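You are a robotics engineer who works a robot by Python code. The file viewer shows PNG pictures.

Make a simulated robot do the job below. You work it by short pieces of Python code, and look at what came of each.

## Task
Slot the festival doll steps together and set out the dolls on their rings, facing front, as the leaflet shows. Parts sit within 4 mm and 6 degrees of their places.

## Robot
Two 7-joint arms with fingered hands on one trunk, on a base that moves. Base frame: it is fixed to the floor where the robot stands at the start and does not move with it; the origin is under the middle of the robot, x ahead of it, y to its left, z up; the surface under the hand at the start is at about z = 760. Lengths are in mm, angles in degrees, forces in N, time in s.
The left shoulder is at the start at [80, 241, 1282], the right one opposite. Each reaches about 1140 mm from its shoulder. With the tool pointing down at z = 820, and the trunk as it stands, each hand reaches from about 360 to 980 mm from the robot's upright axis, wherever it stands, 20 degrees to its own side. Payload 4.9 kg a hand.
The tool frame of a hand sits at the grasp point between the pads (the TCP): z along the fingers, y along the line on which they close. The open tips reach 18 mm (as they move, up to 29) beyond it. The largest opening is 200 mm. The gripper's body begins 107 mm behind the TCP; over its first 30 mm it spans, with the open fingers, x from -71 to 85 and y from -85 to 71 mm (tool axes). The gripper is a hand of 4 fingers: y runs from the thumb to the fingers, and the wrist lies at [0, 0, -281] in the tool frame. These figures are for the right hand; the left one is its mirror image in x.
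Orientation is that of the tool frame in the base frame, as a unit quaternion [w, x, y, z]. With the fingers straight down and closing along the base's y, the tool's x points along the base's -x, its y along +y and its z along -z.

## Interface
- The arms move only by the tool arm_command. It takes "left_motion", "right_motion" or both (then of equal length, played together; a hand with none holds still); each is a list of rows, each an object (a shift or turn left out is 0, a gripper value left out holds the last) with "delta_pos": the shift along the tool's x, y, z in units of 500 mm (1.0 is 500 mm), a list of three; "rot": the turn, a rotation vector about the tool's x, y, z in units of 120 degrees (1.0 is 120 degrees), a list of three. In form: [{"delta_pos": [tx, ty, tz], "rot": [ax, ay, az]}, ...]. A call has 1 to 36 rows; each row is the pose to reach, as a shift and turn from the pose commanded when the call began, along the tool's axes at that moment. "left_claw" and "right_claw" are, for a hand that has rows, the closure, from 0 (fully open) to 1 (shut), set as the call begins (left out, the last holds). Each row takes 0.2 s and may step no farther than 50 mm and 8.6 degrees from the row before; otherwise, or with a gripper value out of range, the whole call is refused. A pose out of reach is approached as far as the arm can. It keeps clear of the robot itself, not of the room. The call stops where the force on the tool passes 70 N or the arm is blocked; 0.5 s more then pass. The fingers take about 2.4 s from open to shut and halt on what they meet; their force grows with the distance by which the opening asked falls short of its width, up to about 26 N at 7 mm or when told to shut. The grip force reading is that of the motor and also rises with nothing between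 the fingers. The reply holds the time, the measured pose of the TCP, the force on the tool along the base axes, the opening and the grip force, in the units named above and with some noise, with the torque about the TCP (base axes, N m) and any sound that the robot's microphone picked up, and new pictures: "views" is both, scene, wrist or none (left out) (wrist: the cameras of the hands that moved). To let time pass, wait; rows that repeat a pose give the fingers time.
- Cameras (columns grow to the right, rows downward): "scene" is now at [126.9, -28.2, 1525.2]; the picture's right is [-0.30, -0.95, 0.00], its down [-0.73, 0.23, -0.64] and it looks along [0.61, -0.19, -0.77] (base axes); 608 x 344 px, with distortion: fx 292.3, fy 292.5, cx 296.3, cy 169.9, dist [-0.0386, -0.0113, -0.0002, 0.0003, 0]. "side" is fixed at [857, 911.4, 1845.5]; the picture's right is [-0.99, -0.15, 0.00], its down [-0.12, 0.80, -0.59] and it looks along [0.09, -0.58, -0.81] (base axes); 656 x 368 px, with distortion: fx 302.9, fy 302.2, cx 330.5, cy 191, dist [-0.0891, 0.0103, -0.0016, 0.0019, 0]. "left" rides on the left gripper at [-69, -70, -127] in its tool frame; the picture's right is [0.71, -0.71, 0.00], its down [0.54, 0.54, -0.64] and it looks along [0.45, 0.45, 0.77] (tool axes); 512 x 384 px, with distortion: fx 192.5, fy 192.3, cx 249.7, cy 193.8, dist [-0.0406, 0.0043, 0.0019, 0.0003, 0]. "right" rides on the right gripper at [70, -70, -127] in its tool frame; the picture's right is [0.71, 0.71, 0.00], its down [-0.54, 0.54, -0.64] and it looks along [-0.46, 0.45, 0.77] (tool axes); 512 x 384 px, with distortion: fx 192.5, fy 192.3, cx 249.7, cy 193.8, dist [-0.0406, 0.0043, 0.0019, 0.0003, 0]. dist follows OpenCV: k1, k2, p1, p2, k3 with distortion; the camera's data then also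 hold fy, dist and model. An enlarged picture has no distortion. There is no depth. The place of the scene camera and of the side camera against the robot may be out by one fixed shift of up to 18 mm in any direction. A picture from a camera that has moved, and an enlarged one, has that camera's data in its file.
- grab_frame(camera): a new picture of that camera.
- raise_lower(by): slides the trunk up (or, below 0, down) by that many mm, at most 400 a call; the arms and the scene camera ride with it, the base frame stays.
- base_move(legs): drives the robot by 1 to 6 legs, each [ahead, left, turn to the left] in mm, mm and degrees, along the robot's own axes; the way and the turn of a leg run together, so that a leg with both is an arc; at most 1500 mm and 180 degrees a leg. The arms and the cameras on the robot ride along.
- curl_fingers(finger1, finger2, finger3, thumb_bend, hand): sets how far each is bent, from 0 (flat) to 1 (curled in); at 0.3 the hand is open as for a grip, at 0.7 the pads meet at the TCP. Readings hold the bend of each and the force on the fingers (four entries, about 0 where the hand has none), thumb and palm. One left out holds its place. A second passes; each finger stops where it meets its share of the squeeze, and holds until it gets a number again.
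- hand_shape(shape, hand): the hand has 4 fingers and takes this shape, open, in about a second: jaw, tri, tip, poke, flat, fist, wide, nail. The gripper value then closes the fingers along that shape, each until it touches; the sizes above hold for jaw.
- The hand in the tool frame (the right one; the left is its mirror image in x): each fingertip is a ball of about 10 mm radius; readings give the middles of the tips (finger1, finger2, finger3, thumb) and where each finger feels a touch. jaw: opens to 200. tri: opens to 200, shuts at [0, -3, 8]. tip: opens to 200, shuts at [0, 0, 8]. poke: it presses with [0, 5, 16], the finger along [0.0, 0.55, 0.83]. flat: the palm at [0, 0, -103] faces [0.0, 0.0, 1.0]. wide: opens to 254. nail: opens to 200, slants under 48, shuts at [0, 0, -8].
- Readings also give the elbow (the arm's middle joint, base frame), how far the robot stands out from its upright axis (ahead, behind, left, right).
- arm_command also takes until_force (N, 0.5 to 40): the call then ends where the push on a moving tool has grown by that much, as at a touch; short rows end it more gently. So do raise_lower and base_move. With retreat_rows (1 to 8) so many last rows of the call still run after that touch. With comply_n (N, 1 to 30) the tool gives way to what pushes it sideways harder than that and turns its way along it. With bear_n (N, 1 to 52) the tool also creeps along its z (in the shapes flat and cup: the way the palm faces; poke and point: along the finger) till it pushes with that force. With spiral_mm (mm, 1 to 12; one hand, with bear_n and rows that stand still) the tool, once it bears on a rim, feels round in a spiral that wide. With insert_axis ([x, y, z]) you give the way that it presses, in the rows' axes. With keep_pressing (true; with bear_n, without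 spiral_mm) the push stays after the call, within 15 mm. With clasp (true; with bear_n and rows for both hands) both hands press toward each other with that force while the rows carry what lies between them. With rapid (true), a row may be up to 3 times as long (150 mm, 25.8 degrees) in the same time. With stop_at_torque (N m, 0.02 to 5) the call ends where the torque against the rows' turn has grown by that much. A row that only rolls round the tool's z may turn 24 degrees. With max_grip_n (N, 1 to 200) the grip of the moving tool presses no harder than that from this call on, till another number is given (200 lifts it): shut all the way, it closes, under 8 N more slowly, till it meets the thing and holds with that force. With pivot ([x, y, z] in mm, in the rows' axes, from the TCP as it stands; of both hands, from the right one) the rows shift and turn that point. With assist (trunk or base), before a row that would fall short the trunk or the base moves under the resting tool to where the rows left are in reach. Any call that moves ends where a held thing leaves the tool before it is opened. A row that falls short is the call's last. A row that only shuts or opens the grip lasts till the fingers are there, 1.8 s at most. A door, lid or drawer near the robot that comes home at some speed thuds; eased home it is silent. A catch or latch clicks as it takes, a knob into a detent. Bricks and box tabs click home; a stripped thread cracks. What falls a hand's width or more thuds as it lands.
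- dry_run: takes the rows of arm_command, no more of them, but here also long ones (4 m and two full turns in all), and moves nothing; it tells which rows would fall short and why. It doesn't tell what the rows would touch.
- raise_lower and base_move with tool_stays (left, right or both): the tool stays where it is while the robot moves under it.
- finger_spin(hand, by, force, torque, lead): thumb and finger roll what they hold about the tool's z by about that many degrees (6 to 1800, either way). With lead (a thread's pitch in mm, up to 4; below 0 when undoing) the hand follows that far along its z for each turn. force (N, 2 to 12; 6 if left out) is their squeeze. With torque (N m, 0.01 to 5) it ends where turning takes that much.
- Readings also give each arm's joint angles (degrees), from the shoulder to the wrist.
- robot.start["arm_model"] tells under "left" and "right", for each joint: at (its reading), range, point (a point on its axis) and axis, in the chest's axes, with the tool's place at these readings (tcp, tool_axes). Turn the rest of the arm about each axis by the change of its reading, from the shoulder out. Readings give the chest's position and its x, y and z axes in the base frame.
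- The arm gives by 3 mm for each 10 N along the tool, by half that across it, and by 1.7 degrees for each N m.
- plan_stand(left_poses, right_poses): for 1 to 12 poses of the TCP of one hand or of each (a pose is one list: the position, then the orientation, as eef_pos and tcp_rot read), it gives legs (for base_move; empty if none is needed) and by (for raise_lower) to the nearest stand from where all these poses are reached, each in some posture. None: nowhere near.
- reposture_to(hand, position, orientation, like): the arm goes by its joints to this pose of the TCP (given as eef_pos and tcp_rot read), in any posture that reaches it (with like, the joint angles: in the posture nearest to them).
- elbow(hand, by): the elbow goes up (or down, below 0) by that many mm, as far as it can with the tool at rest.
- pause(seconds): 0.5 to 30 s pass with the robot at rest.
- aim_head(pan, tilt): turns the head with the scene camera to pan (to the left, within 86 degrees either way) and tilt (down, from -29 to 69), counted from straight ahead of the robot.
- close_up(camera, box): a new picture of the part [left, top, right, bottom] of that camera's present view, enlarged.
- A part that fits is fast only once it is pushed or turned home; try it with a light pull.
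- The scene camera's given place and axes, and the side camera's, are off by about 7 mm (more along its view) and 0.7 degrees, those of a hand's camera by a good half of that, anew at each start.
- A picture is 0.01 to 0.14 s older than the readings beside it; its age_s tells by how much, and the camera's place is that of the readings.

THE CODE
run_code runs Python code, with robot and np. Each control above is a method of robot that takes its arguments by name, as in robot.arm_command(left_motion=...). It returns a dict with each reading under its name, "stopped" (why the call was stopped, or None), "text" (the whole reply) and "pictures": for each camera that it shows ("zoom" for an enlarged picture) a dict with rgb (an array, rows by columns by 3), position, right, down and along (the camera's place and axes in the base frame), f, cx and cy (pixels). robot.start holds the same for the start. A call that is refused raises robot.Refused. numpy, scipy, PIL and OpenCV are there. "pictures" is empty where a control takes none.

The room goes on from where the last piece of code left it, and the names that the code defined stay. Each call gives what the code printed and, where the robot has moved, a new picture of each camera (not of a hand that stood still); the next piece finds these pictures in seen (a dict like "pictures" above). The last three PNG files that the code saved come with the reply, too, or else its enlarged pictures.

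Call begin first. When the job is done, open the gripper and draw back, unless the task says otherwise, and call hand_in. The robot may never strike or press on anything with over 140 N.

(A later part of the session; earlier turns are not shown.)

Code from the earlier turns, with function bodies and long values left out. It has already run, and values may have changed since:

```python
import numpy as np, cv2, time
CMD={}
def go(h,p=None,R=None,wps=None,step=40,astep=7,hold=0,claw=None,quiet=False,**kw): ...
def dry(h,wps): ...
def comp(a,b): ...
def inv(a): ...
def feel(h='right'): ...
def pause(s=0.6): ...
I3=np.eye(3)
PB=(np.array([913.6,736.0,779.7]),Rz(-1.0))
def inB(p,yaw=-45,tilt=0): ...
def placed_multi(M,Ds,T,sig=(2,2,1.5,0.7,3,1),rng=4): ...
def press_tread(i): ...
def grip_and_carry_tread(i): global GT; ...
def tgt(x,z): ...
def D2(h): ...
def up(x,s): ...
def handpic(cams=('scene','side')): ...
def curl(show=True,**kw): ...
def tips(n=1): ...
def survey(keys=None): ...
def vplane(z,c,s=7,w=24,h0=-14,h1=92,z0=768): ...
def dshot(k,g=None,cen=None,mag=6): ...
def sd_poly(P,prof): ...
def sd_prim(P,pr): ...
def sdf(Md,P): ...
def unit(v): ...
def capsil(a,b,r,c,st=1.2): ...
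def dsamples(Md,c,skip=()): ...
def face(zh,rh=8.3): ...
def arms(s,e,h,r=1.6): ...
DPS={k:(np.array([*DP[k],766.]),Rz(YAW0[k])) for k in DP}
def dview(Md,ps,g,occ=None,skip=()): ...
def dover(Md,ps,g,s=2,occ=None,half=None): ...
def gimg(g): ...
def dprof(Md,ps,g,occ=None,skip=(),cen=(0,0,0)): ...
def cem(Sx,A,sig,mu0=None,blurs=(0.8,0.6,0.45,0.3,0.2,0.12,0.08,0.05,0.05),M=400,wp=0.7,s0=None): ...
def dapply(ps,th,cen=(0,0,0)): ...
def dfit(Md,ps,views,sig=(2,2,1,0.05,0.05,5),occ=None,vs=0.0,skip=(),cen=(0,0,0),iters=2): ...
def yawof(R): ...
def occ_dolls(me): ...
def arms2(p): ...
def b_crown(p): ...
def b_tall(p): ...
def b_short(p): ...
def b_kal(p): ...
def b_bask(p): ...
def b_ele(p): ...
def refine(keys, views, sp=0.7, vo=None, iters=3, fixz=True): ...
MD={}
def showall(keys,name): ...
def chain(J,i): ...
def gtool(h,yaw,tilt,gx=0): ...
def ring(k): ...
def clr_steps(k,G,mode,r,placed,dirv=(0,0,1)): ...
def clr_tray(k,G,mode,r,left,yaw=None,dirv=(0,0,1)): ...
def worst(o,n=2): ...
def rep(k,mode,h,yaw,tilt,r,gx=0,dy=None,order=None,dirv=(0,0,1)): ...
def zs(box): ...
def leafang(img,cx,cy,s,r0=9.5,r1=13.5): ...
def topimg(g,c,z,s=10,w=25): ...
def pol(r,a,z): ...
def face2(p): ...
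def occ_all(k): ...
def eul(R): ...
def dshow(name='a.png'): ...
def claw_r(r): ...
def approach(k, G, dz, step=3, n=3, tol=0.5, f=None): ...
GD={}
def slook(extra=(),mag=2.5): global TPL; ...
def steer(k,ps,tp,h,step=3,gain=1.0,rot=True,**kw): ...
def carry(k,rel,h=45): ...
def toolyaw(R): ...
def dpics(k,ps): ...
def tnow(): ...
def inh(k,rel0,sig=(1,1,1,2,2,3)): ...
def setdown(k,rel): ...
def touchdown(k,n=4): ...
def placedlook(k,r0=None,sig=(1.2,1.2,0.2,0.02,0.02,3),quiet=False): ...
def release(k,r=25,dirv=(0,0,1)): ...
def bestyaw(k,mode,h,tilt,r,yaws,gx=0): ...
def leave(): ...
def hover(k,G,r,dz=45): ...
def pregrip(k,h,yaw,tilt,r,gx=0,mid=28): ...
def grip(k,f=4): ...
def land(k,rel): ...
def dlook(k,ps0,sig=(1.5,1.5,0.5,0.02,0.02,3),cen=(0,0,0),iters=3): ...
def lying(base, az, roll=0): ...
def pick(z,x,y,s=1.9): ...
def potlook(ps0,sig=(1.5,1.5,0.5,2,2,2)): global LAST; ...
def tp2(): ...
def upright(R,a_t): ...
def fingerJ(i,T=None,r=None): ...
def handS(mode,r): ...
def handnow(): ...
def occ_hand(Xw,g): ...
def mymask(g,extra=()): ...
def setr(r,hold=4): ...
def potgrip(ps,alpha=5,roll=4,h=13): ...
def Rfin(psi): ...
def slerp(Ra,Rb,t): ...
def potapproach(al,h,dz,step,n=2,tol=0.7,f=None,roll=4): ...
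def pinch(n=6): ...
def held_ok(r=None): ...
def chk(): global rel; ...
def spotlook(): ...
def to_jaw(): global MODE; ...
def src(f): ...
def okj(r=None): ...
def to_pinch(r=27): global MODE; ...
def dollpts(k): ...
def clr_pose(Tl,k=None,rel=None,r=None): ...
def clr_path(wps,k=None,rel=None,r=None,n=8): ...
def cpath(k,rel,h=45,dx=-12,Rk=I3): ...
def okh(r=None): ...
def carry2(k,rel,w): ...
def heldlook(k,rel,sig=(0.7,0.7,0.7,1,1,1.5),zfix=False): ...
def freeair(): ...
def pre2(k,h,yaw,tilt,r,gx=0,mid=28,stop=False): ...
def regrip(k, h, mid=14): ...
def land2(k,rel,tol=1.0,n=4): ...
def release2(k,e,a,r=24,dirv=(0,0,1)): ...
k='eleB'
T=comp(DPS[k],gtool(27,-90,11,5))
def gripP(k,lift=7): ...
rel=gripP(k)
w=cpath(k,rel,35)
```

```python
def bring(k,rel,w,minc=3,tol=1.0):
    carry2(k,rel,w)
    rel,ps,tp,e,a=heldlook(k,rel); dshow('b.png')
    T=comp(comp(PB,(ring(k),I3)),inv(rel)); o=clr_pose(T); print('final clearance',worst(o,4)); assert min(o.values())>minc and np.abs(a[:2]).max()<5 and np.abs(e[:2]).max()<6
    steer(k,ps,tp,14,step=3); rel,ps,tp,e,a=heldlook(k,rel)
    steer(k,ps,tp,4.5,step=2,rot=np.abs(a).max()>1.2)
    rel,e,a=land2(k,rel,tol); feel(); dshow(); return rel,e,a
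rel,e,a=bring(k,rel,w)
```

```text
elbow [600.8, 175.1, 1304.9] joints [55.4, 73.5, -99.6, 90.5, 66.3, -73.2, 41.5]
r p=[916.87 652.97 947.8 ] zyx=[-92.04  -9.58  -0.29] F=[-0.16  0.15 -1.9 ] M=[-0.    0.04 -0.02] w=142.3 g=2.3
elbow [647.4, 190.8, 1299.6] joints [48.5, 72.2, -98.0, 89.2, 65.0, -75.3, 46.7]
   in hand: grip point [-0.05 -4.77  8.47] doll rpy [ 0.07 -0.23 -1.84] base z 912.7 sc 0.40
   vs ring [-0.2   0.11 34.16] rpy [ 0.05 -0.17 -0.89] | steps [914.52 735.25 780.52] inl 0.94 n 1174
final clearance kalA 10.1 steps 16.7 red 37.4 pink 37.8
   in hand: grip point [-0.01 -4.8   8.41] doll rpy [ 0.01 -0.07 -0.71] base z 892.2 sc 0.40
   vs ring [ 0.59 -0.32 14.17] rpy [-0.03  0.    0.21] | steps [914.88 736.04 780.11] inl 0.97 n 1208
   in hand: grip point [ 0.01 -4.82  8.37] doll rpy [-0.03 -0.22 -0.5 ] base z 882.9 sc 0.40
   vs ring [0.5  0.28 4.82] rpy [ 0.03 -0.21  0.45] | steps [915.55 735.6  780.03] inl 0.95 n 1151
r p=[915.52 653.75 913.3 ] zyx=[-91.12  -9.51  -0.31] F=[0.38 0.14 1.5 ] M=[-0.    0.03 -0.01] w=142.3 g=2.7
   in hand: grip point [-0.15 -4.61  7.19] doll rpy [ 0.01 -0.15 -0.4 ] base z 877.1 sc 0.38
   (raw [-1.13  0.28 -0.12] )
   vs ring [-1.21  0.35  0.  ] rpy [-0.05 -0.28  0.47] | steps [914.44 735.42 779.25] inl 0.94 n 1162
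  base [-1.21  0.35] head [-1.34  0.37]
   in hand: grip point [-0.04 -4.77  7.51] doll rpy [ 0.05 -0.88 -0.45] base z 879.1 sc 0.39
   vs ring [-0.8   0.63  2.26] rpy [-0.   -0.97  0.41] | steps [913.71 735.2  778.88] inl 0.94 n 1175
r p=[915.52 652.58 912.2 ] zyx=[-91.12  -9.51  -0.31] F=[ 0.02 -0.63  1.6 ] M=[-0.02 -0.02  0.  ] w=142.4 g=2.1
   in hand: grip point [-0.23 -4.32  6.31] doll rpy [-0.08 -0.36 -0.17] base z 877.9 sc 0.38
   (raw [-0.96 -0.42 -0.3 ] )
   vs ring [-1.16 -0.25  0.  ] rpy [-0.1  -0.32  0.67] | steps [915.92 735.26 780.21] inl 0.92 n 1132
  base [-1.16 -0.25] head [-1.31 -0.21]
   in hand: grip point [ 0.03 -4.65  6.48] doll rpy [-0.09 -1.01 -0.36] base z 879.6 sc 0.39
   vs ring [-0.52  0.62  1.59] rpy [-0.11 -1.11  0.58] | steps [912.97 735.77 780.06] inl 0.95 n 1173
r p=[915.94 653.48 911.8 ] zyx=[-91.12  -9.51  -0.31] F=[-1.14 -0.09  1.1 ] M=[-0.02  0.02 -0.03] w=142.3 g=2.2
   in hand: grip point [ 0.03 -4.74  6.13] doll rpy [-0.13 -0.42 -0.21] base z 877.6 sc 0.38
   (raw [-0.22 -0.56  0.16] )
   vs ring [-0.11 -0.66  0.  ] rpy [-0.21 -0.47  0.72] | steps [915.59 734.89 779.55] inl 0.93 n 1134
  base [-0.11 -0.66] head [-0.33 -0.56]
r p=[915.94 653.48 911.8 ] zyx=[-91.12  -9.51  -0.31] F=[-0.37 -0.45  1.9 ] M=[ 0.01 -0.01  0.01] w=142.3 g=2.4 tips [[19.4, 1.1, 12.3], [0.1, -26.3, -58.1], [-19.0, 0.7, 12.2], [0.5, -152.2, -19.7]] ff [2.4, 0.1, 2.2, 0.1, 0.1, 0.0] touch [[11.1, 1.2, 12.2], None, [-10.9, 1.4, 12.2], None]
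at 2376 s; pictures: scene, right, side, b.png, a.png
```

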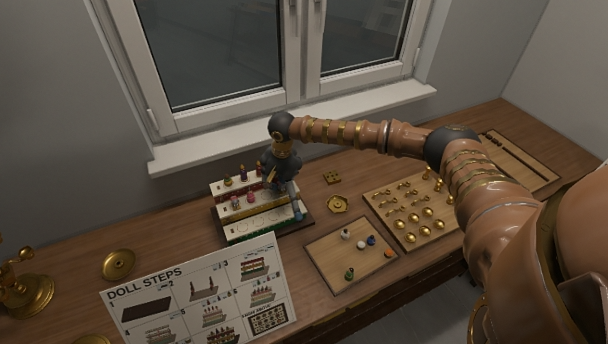

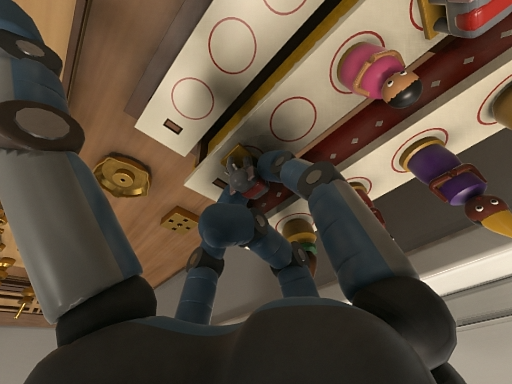

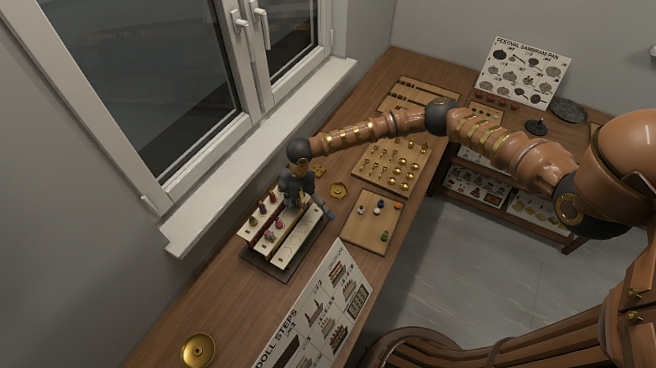

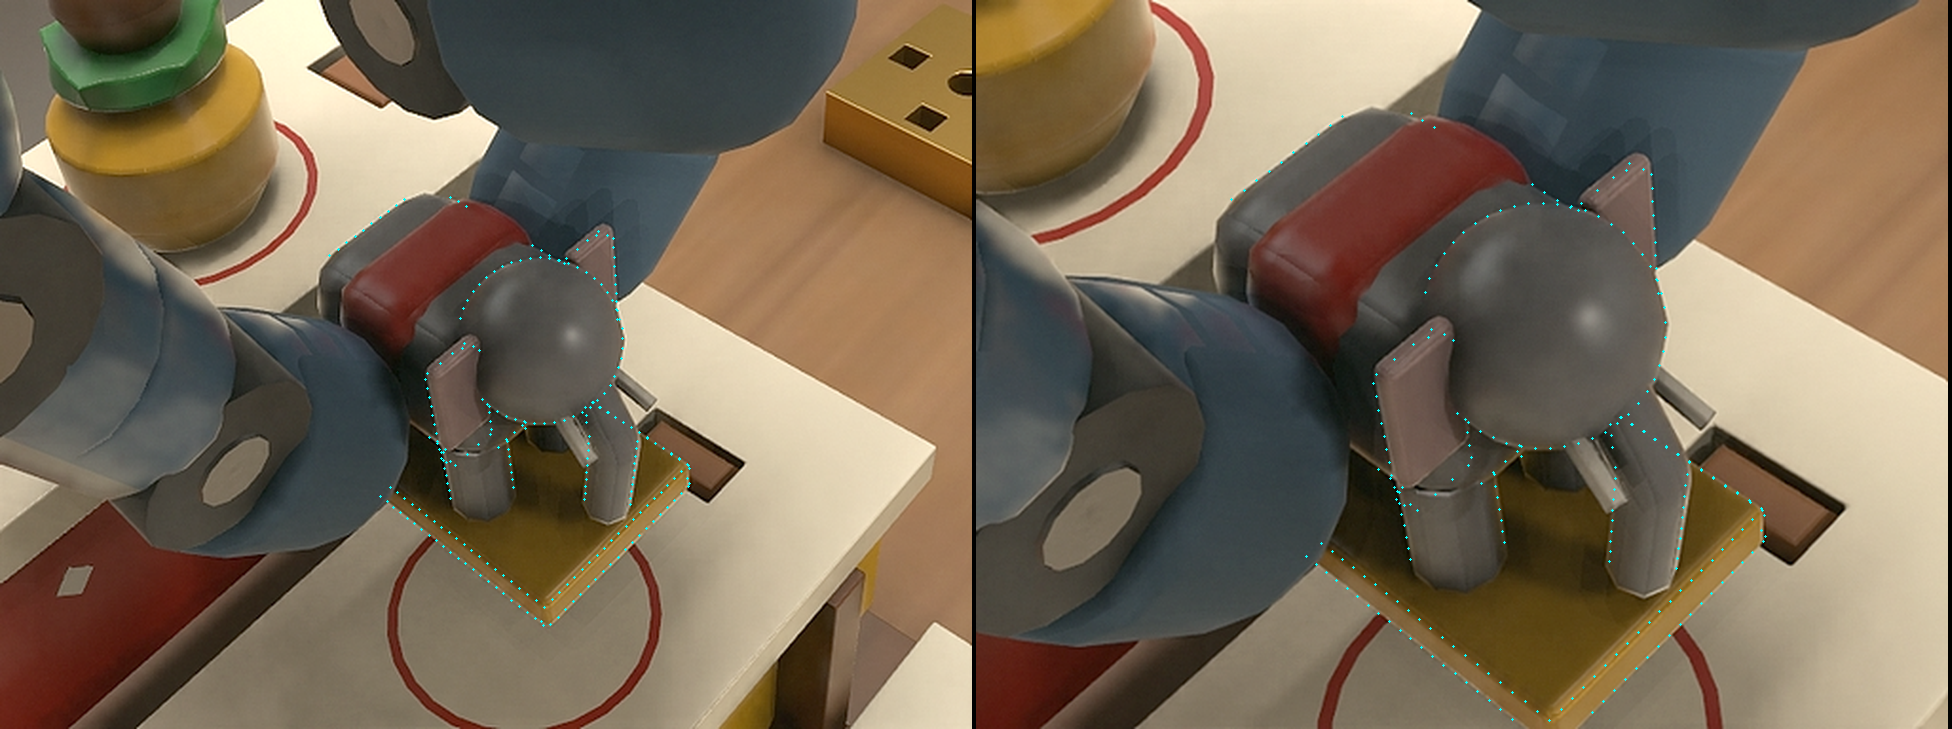

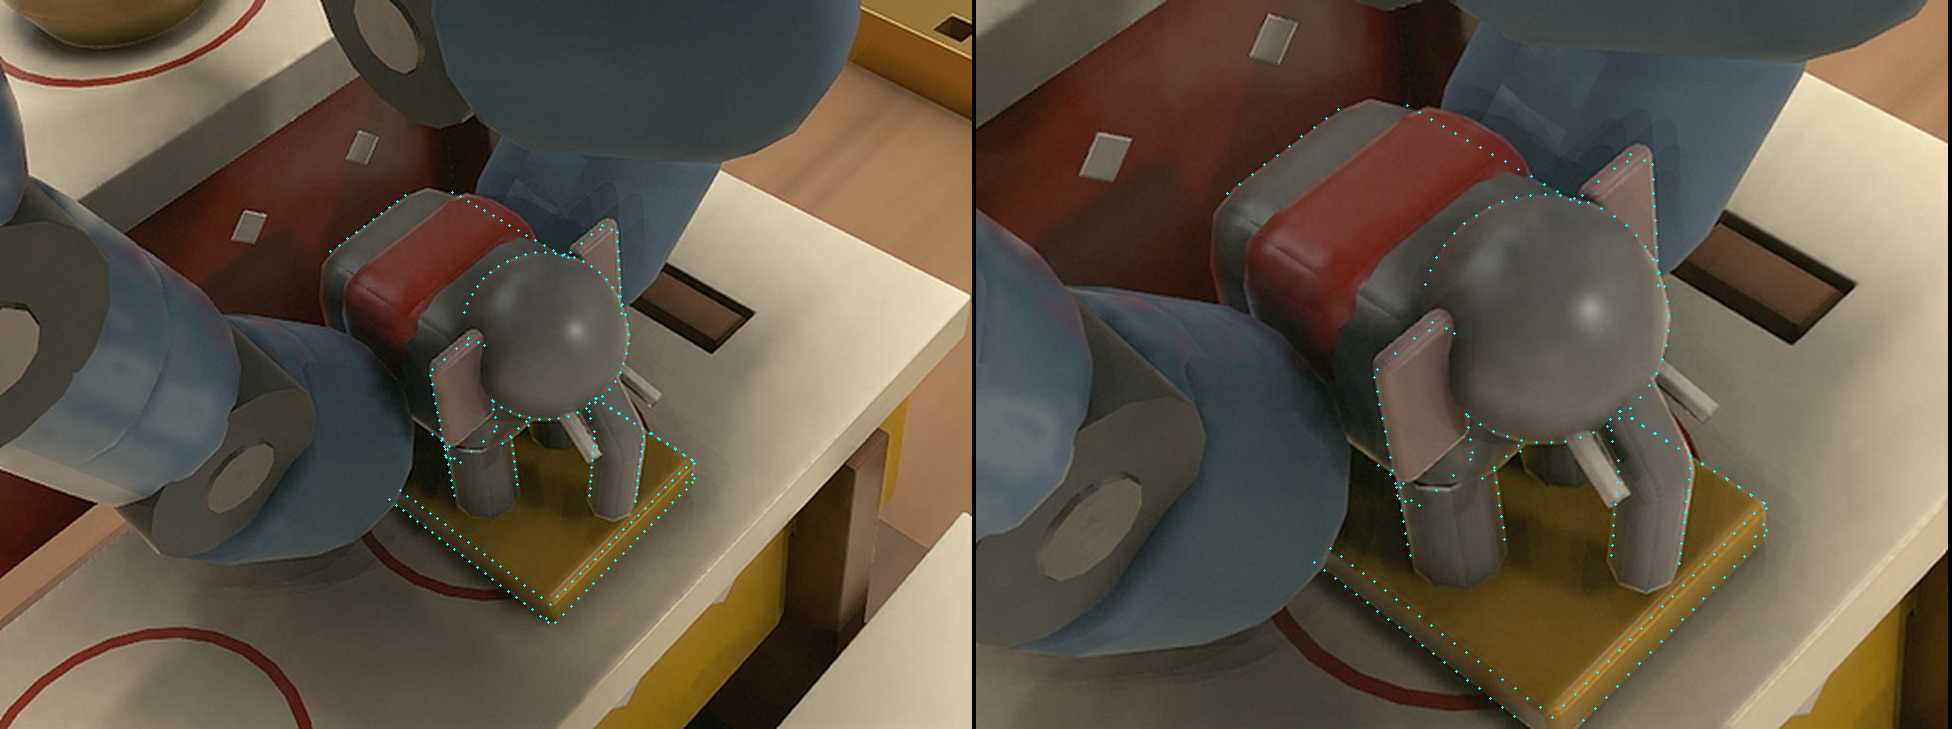

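```python
release2(k,e,a,29)
k='green'; print(MD[k][1:3],DPS[k][0],yawof(DPS[k][1]))
bestyaw(k,'jaw',47.4,15,23.5,(-53,-45,-37))
```

```text
r p=[916.06 653.42 911.4 ] zyx=[-91.12  -9.51  -0.31] F=[-0.32 -0.01 -0.4 ] M=[ 0.03 -0.01 -0.01] w=142.5 g=0.0 tips [[29.7, -0.1, 8.1], [0.1, -26.3, -58.1], [-30.0, 0.5, 7.9], [0.5, -152.2, -19.7]] ff [0.0, 0.0, 0.1, 0.1, 0.0, 0.0] touch None
PLACED eleB off ring [-0.25 -0.64] (dz -0.0) yaw 0.5 sc 0.36 inl 0.93
PLACED eleB off ring [-0.15 -0.6 ] (dz -0.1) yaw 0.3 sc 0.39 inl 0.94
[('sph', (0, 0, np.float64(47.69205799413674)), np.float64(8.436849548320238)), ('sph', (np.float64(1.3659921187610806), 0, np.float64(49.10064977334206)), np.float64(8.05189233181573))] [573.4  565.96 767.  ] -94.76661526303164
green yaw -53 | tray: floor 31.0 wbask 75.6 | steps: steps 5.2 purple 10.9
green yaw -45 | tray: floor 31.6 wbask 75.1 | steps: steps 6.9 purple 12.2
green yaw -37 | tray: floor 31.0 wbask 75.3 | steps: steps 5.2 eleB 13.8
at 2384 s; pictures: scene, right, side, a.png
```

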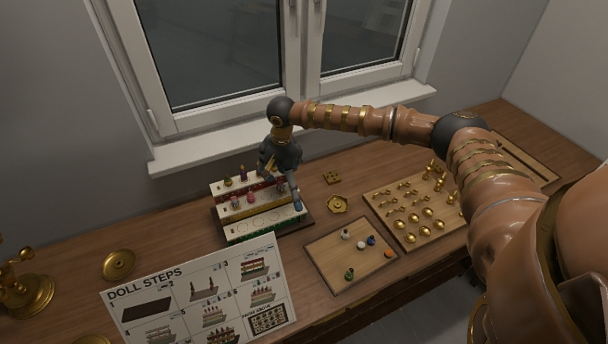

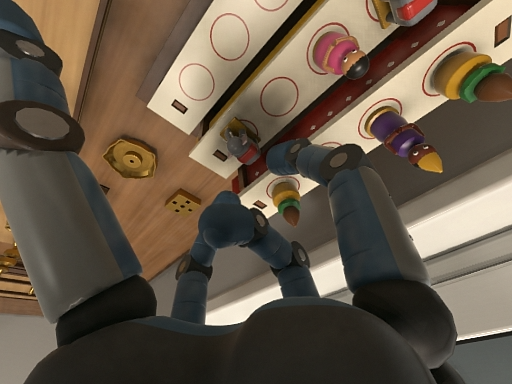

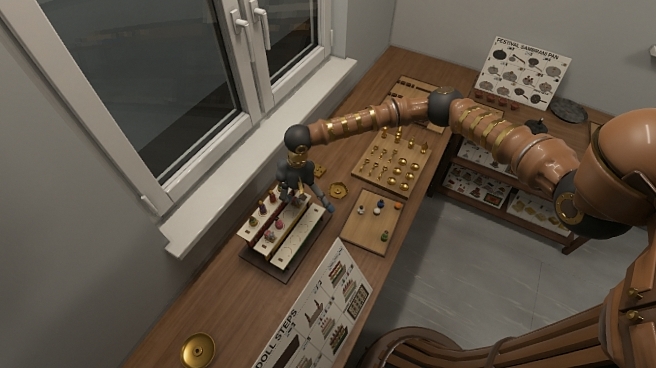

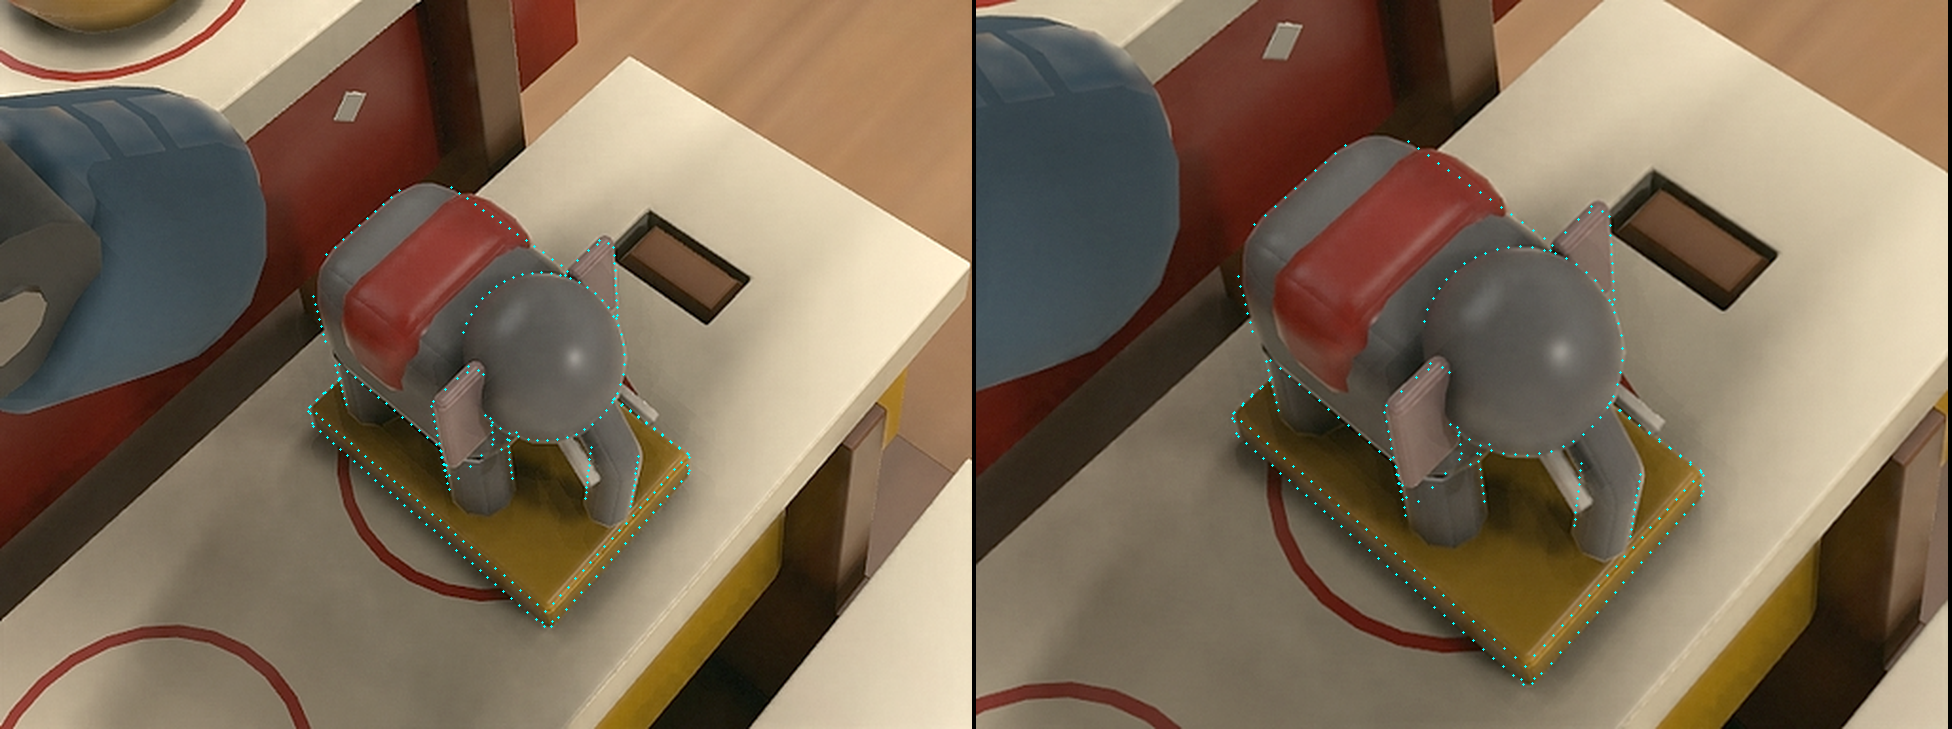

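```python
def jaw2(r):
    to_jaw(); go('right',claw=claw_r(r),hold=14,max_grip_n=15,quiet=True); go('right',hold=1,max_grip_n=4,quiet=True); feel()
freeair(); jaw2(24)
k='green'; G=gtool(47.4,-45,15); T=comp(DPS[k],G)
wp=[CMD['right'],(T[0]*[1,1,0]+[0,0,960],T[1]),T]
print(dry('right',wp[1:])); print(worst(clr_path(wp,None,None),5))
```

```text
r p=[ 717.33  538.94 1019.  ] zyx=[-91.12  -9.51  -0.31] F=[ 0.55 -0.33  0.4 ] M=[ 0.04 -0.04  0.  ] w=199.6 g=0.0 tips [[110.4, 0.4, 8.4], [0.1, 109.7, 7.2], [-110.0, -0.4, 8.3], [0.0, -110.3, 8.5]] ff [0.0, 0.1, 0.0, 0.1, 0.0, 0.0] touch None
r p=[ 717.33  538.94 1019.  ] zyx=[-91.12  -9.51  -0.31] F=[ 0.22 -0.03  0.5 ] M=[0. 0. 0.] w=29.1 g=0.1 tips [[23.4, 0.0, 8.1], [0.0, 22.8, 8.4], [-22.8, -0.2, 7.7], [0.4, -23.7, 7.3]] ff [0.0, 0.0, 0.0, 0.0, 0.1, 0.1] touch None
every row is in reach
right fingertips at the last pose, as now bent (base frame): [[754.0, 342.0, 810.0], [740.0, 313.0, 818.0], [711.0, 327.0, 818.0], [724.0, 356.0, 809.0]]
green 2.1 floor 25.6 leaflet 44.9 wbask 75.7 white 99.8
at 2405 s; pictures: scene, right, side
```

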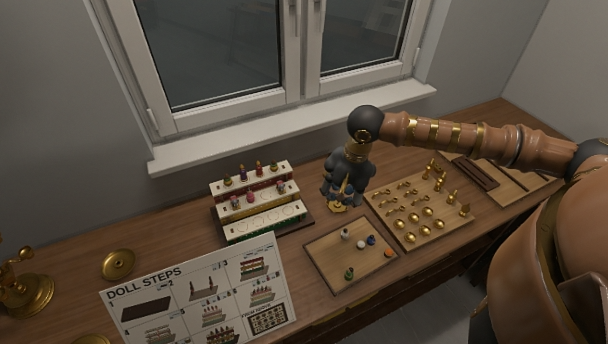

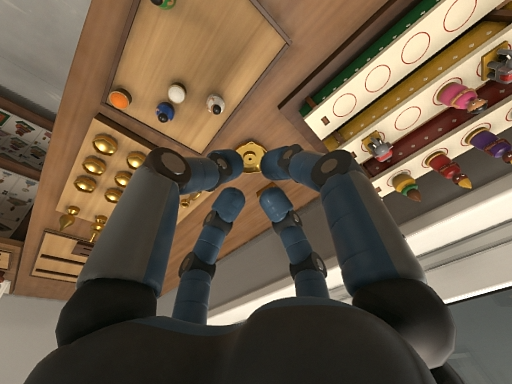

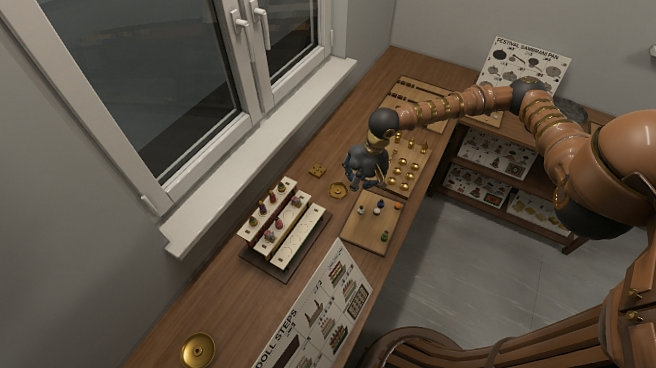

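```python
pre2(k,47.4,-45,15,24,stop=True)
```

```text
r p=[576.26 567.2  873.8 ] zyx=[-139.16    1.11  -14.92] F=[-0.66  0.93 -0.1 ] M=[ 0.02 -0.   -0.01] w=29.1 g=0.1
joints [77.2, 67.7, -123.8, 127.2, 45.0, -93.1, 110.3]
   green at [573.1  566.04 767.8 ] yaw -94.6 sc 0.49 tool err [ -2.06   1.26 -22.25] [-0.04  0.13 -0.16]
   green at [573.18 565.49 767.51] yaw -94.5 sc 0.49 tool err [-0.42  0.24 -0.46] [0.06 0.13 0.3 ]
r p=[574.54 568.7  851.  ] zyx=[-139.75    1.13  -15.01] F=[-0.44 -0.26 -1.  ] M=[ 0.04 -0.01  0.01] w=29.1 g=0.0 tips [[23.4, 0.0, 8.1], [0.0, 22.8, 8.4], [-22.8, -0.2, 7.7], [0.4, -23.7, 7.3]] ff [0.1, 0.1, 0.1, 0.0, 0.1, 0.1] touch None
at 2412 s; pictures: scene, right, side, a.png
```

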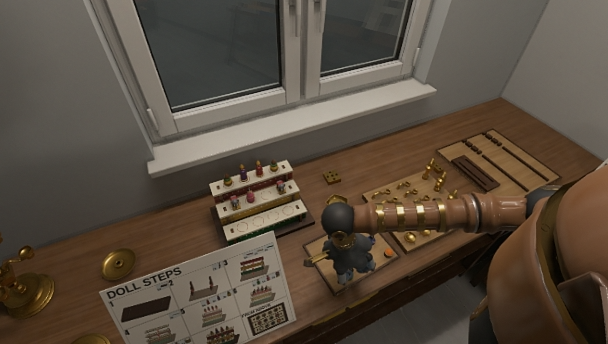

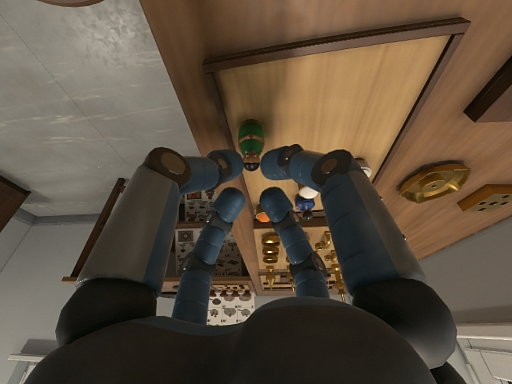

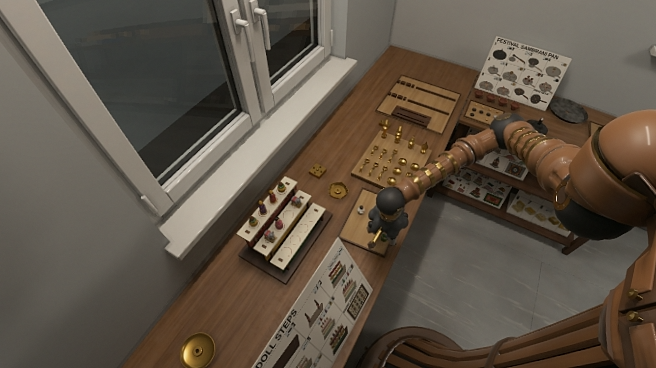

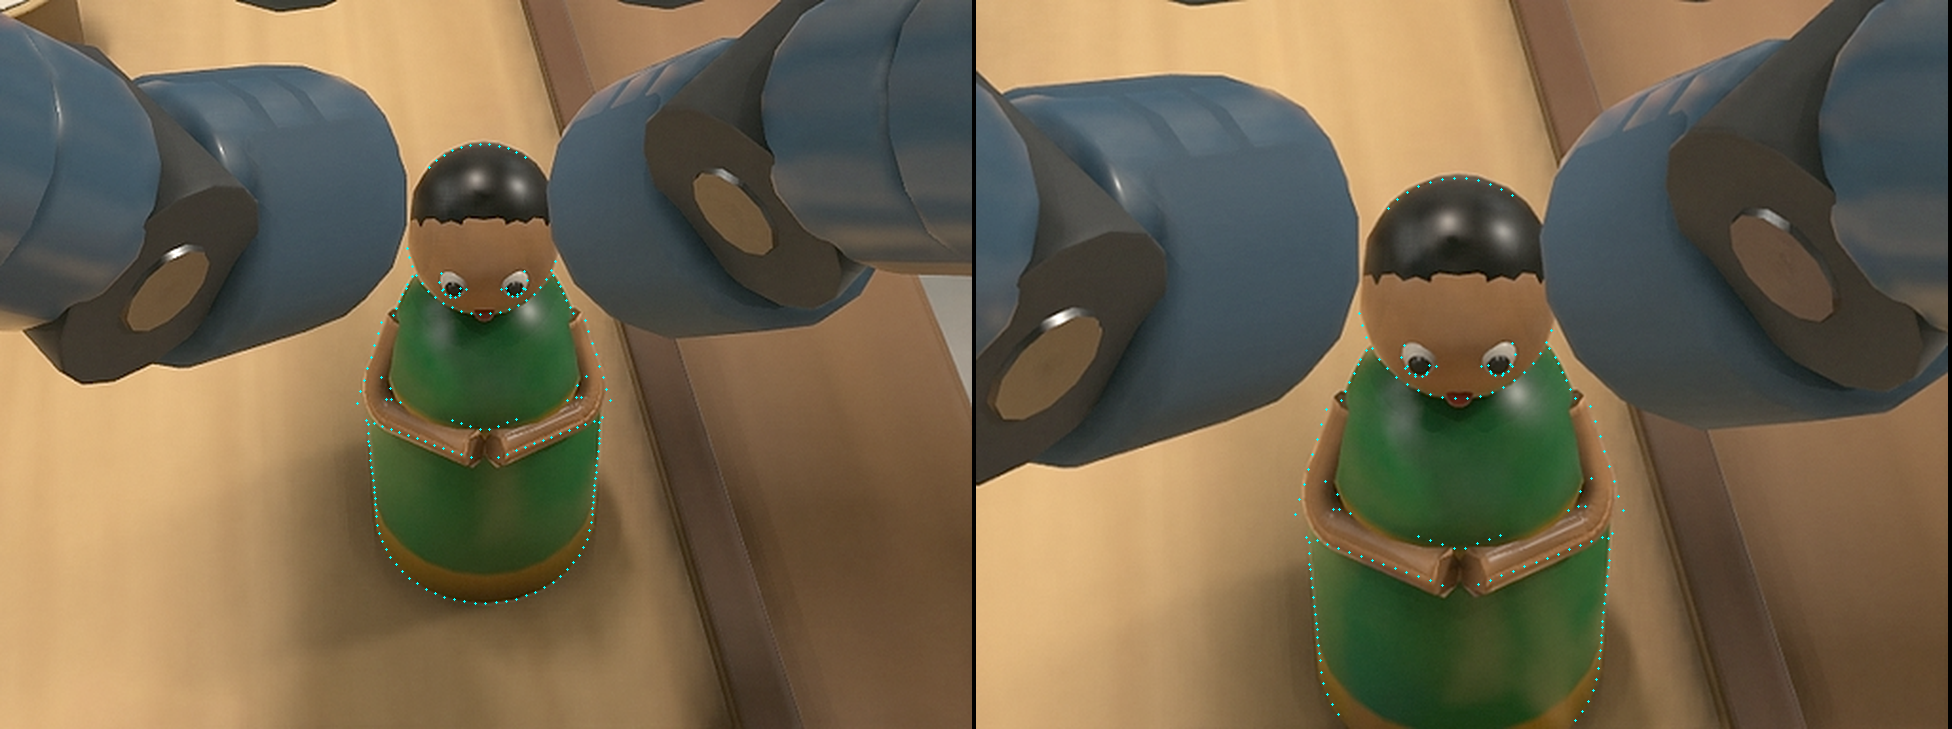

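```python
ok=approach(k,GD[k],14,step=3,n=2,tol=1.0,f=4) and approach(k,GD[k],0,step=1.5,n=3,tol=0.7,f=4); assert ok
rel=grip(k); feel(); pause(3); rel,ps,tool=inh(k,rel,sig=(0.7,0.7,0.7,1.5,1.5,1.5)); dshow('b.png')
w=cpath(k,rel,58); print(dry('right',w))
```

```text
green at [573.18 565.42 767.42] yaw -94.4 sc 0.48 tool err [ -0.42   0.17 -14.56] [0.06 0.13 0.4 ]
   green at [573.66 566.15 767.63] yaw -94.6 sc 0.48 tool err [0.42 0.21 1.87] [-0.04  0.05  0.35]
   green at [574.01 566.14 767.77] yaw -94.4 sc 0.47 tool err [-0.42 -0.28  0.14] [-0.05  0.1   0.51]
   green at [574.02 566.16 767.79] yaw -94.7 sc 0.48 tool err [ -0.4   -0.25 -13.84] [-0.05  0.1   0.21]
   green at [573.27 565.63 767.27] yaw -95.2 sc 0.49 tool err [ 0.05 -0.23 -1.26] [ 0.04  0.09 -0.27]
   green at [573.22 564.85 767.77] yaw -94.9 sc 0.48 tool err [-0.43  0.04 -0.1 ] [ 0.01  0.02 -0.05]
r p=[575.05 568.46 823.4 ] zyx=[-139.75    1.13  -15.01] F=[ 0.09 -0.82 -0.2 ] M=[-0.02  0.02  0.  ] w=14.1 g=4.1 tips [[16.7, 0.1, 9.0], [0.3, 16.9, 7.9], [-16.7, 0.4, 7.9], [0.3, -16.0, 7.7]] ff [3.6, 2.9, 4.0, 0.1, 3.0, 0.0] touch [[7.9, -0.2, 8.0], [0.4, 9.0, 7.2], [-9.0, -0.8, 7.5], [0.5, -7.5, 6.9]]
   in hand: grip point [0.4  0.56 6.75] doll rpy [ -1.53  -0.79 -94.62] base z 782.1 sc 0.35
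   in hand: grip point [0.42 0.52 6.7 ] doll rpy [ -1.52  -0.83 -94.43] base z 782.1 sc 0.36
r p=[575.31 569.51 836.1 ] zyx=[-139.75    1.13  -15.01] F=[-0.38 -0.99  0.8 ] M=[0. 0. 0.] w=13.9 g=3.8 tips [[16.7, 0.1, 9.0], [0.9, 16.6, 8.4], [-16.7, 0.4, 7.9], [0.3, -16.0, 7.7]] ff [3.9, 2.8, 3.5, 0.0, 2.9, 0.0] touch [[8.1, 0.1, 7.5], [0.1, 9.5, 6.8], [-8.7, 0.8, 6.9], [-0.6, -8.2, 8.0]]
   in hand: grip point [0.32 0.34 6.61] doll rpy [ -0.2   -0.24 -94.51] base z 782.1 sc 0.36
path clearance eleB 18.2 steps 21.5 red 31.9 pink 32.9
every row is in reach
right fingertips at the last pose, as now bent (base frame): [[1097.0, 367.0, 980.0], [1118.0, 359.0, 986.0], [1109.0, 337.0, 986.0], [1088.0, 345.0, 980.0]]
at 2428 s; pictures: scene, right, side, b.png
```

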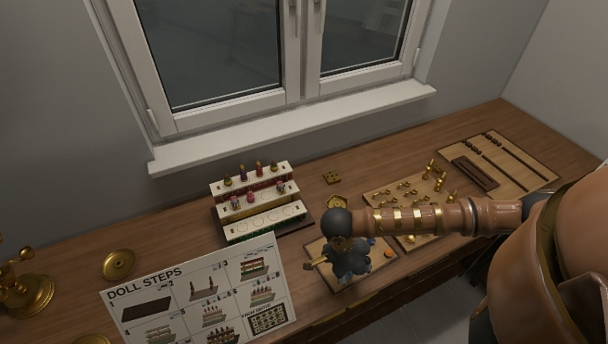

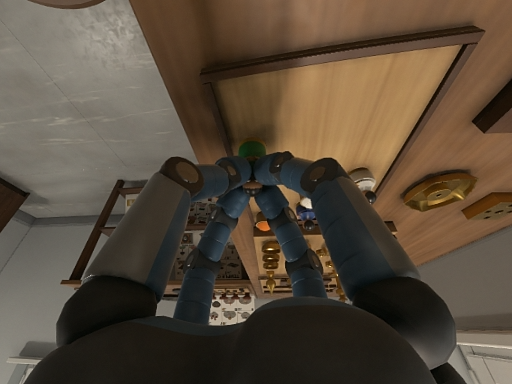

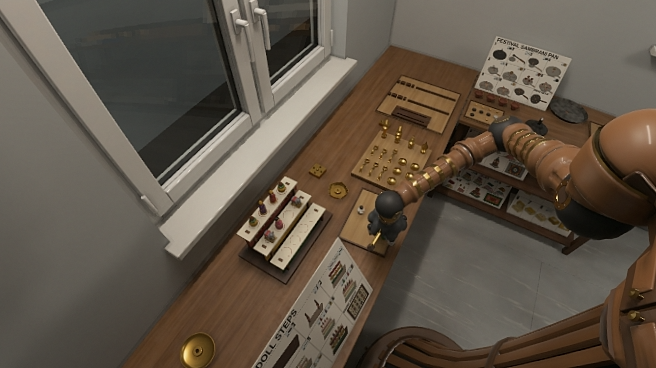

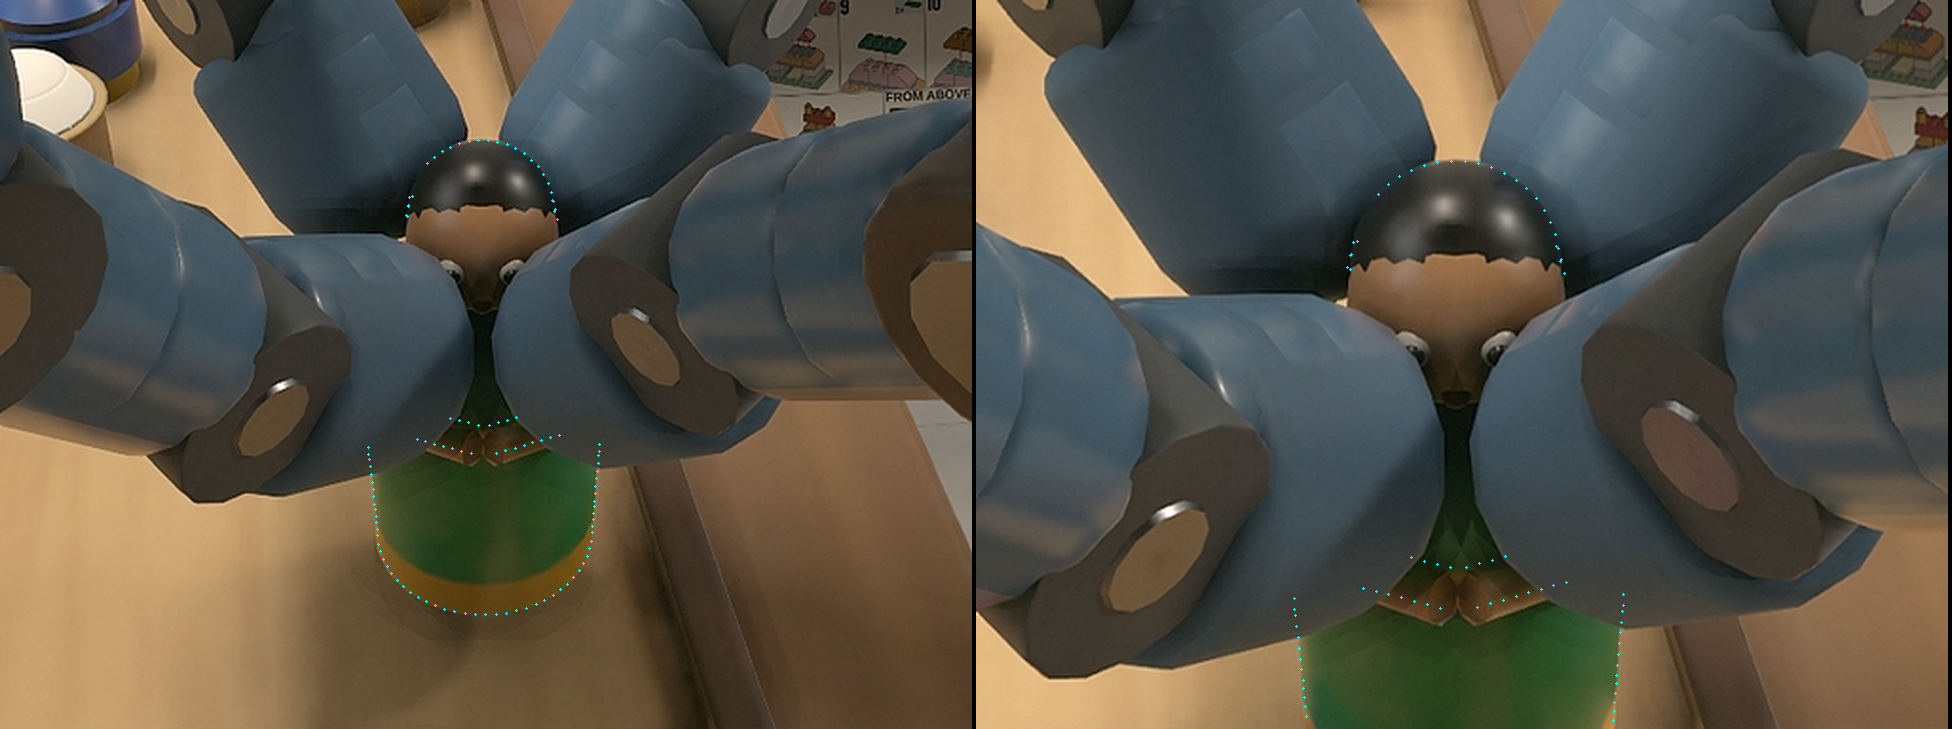

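```python
rel,e,a=bring(k,rel,w)
```

```text
elbow [622.7, 157.9, 1457.6] joints [52.4, 95.8, -118.1, 97.5, 79.2, -51.1, 7.1]
r p=[912.96 706.67 991.7 ] zyx=[-46.58 -15.05  -0.25] F=[ 0.38 -0.18  0.  ] M=[ 0.04 -0.02  0.01] w=14.5 g=4.2
elbow [701.9, 201.3, 1454.9] joints [40.8, 94.5, -116.8, 97.3, 76.0, -55.1, 19.7]
   in hand: grip point [0.36 0.9  6.14] doll rpy [ 0.25  0.38 -1.16] base z 939.3 sc 0.40
   vs ring [ 0.92  0.07 61.05] rpy [ 0.19  0.28 -0.19] | steps [913.43 735.28 780.23] inl 0.92 n 1875
final clearance steps 9.6 purple 14.8 eleB 19.2 pink 22.2
   in hand: grip point [0.48 0.78 6.34] doll rpy [ 0.44  0.94 -1.03] base z 889.1 sc 0.35
   vs ring [-0.15  0.31 12.93] rpy [0.35 0.89 0.04] | steps [914.94 735.66 778.2 ] inl 0.89 n 1644
   in hand: grip point [0.41 0.83 6.28] doll rpy [ 0.45  1.16 -1.02] base z 882.4 sc 0.36
   vs ring [0.13 1.06 4.13] rpy [0.35 1.15 0.01] | steps [913.66 736.36 780.31] inl 0.89 n 1644
STOPPED: stopped in row 8 (right hand): the force on the tool changed by as much as was asked; the commanded pose now lies on the row's line, as far along as the tool got
r p=[913.02 706.8  932.2 ] zyx=[-46.24 -15.15  -0.35] F=[-0.4  -0.36  1.6 ] M=[-0.01 -0.05 -0.03] w=12.7 g=4.0
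   in hand: grip point [0.45 0.8  6.51] doll rpy [-0.97 -0.08 -0.89] base z 878.4 sc 0.33
   (raw [ 0.55 -1.86  0.54] )
   vs ring [ 1.11 -1.86  0.  ] rpy [-1.04 -0.1  -0.03] | steps [914.72 737.54 779.93] inl 0.90 n 1631
  base [ 1.11 -1.86] head [ 1.02 -0.99]
   in hand: grip point [0.47 0.69 6.5 ] doll rpy [ 0.    0.17 -0.96] base z 880.4 sc 0.34
   vs ring [ 0.47 -0.31  3.44] rpy [ 0.01  0.1  -0.04] | steps [914.66 735.35 778.93] inl 0.89 n 1648
r p=[912.31 707.28 931.2 ] zyx=[-46.24 -15.15  -0.35] F=[-0.15 -0.48  1.2 ] M=[-0.02 -0.06  0.01] w=12.6 g=4.1
   in hand: grip point [0.42 0.89 6.28] doll rpy [ 0.08 -0.09 -1.12] base z 879.3 sc 0.34
   (raw [ 0.33 -0.71  0.44] )
   vs ring [ 0.79 -0.7   0.  ] rpy [ 0.05 -0.06 -0.13] | steps [914.91 733.69 780.92] inl 0.90 n 1622
  base [ 0.79 -0.7 ] head [ 0.74 -0.75]
   in hand: grip point [0.61 0.78 6.32] doll rpy [-0.61  0.45 -0.91] base z 880.3 sc 0.34
   vs ring [ 0.53 -2.08  2.38] rpy [-0.65  0.45  0.02] | steps [914.27 735.35 779.92] inl 0.90 n 1644
r p=[912.36 707.73 930.5 ] zyx=[-46.24 -15.15  -0.35] F=[1.19 0.54 2.1 ] M=[-0.02  0.   -0.01] w=12.6 g=4.2
   in hand: grip point [0.45 0.95 6.35] doll rpy [-0.02 -0.14 -1.02] base z 877.8 sc 0.34
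   (raw [-0.16  0.56  0.43] )
   vs ring [ 0.29  0.56 -0.  ] rpy [-0.06 -0.07 -0.12] | steps [914.01 735.31 779.4 ] inl 0.90 n 1669
  base [0.29 0.56] head [0.23 0.61]
r p=[912.27 707.69 930.6 ] zyx=[-46.24 -15.15  -0.35] F=[1.13 0.41 1.9 ] M=[-0.01 -0.04  0.02] w=12.6 g=4.0 tips [[16.3, 0.3, 8.7], [0.1, 17.2, 7.8], [-16.7, 0.0, 8.1], [-0.5, -14.6, 8.5]] ff [3.3, 3.7, 3.7, 0.0, 3.1, 0.0] touch [[7.8, 1.7, 7.5], [0.3, 10.2, 8.1], [-8.8, 1.3, 7.9], [-0.3, -7.2, 7.7]]
at 2468 s; pictures: scene, right, side, b.png, a.png
```

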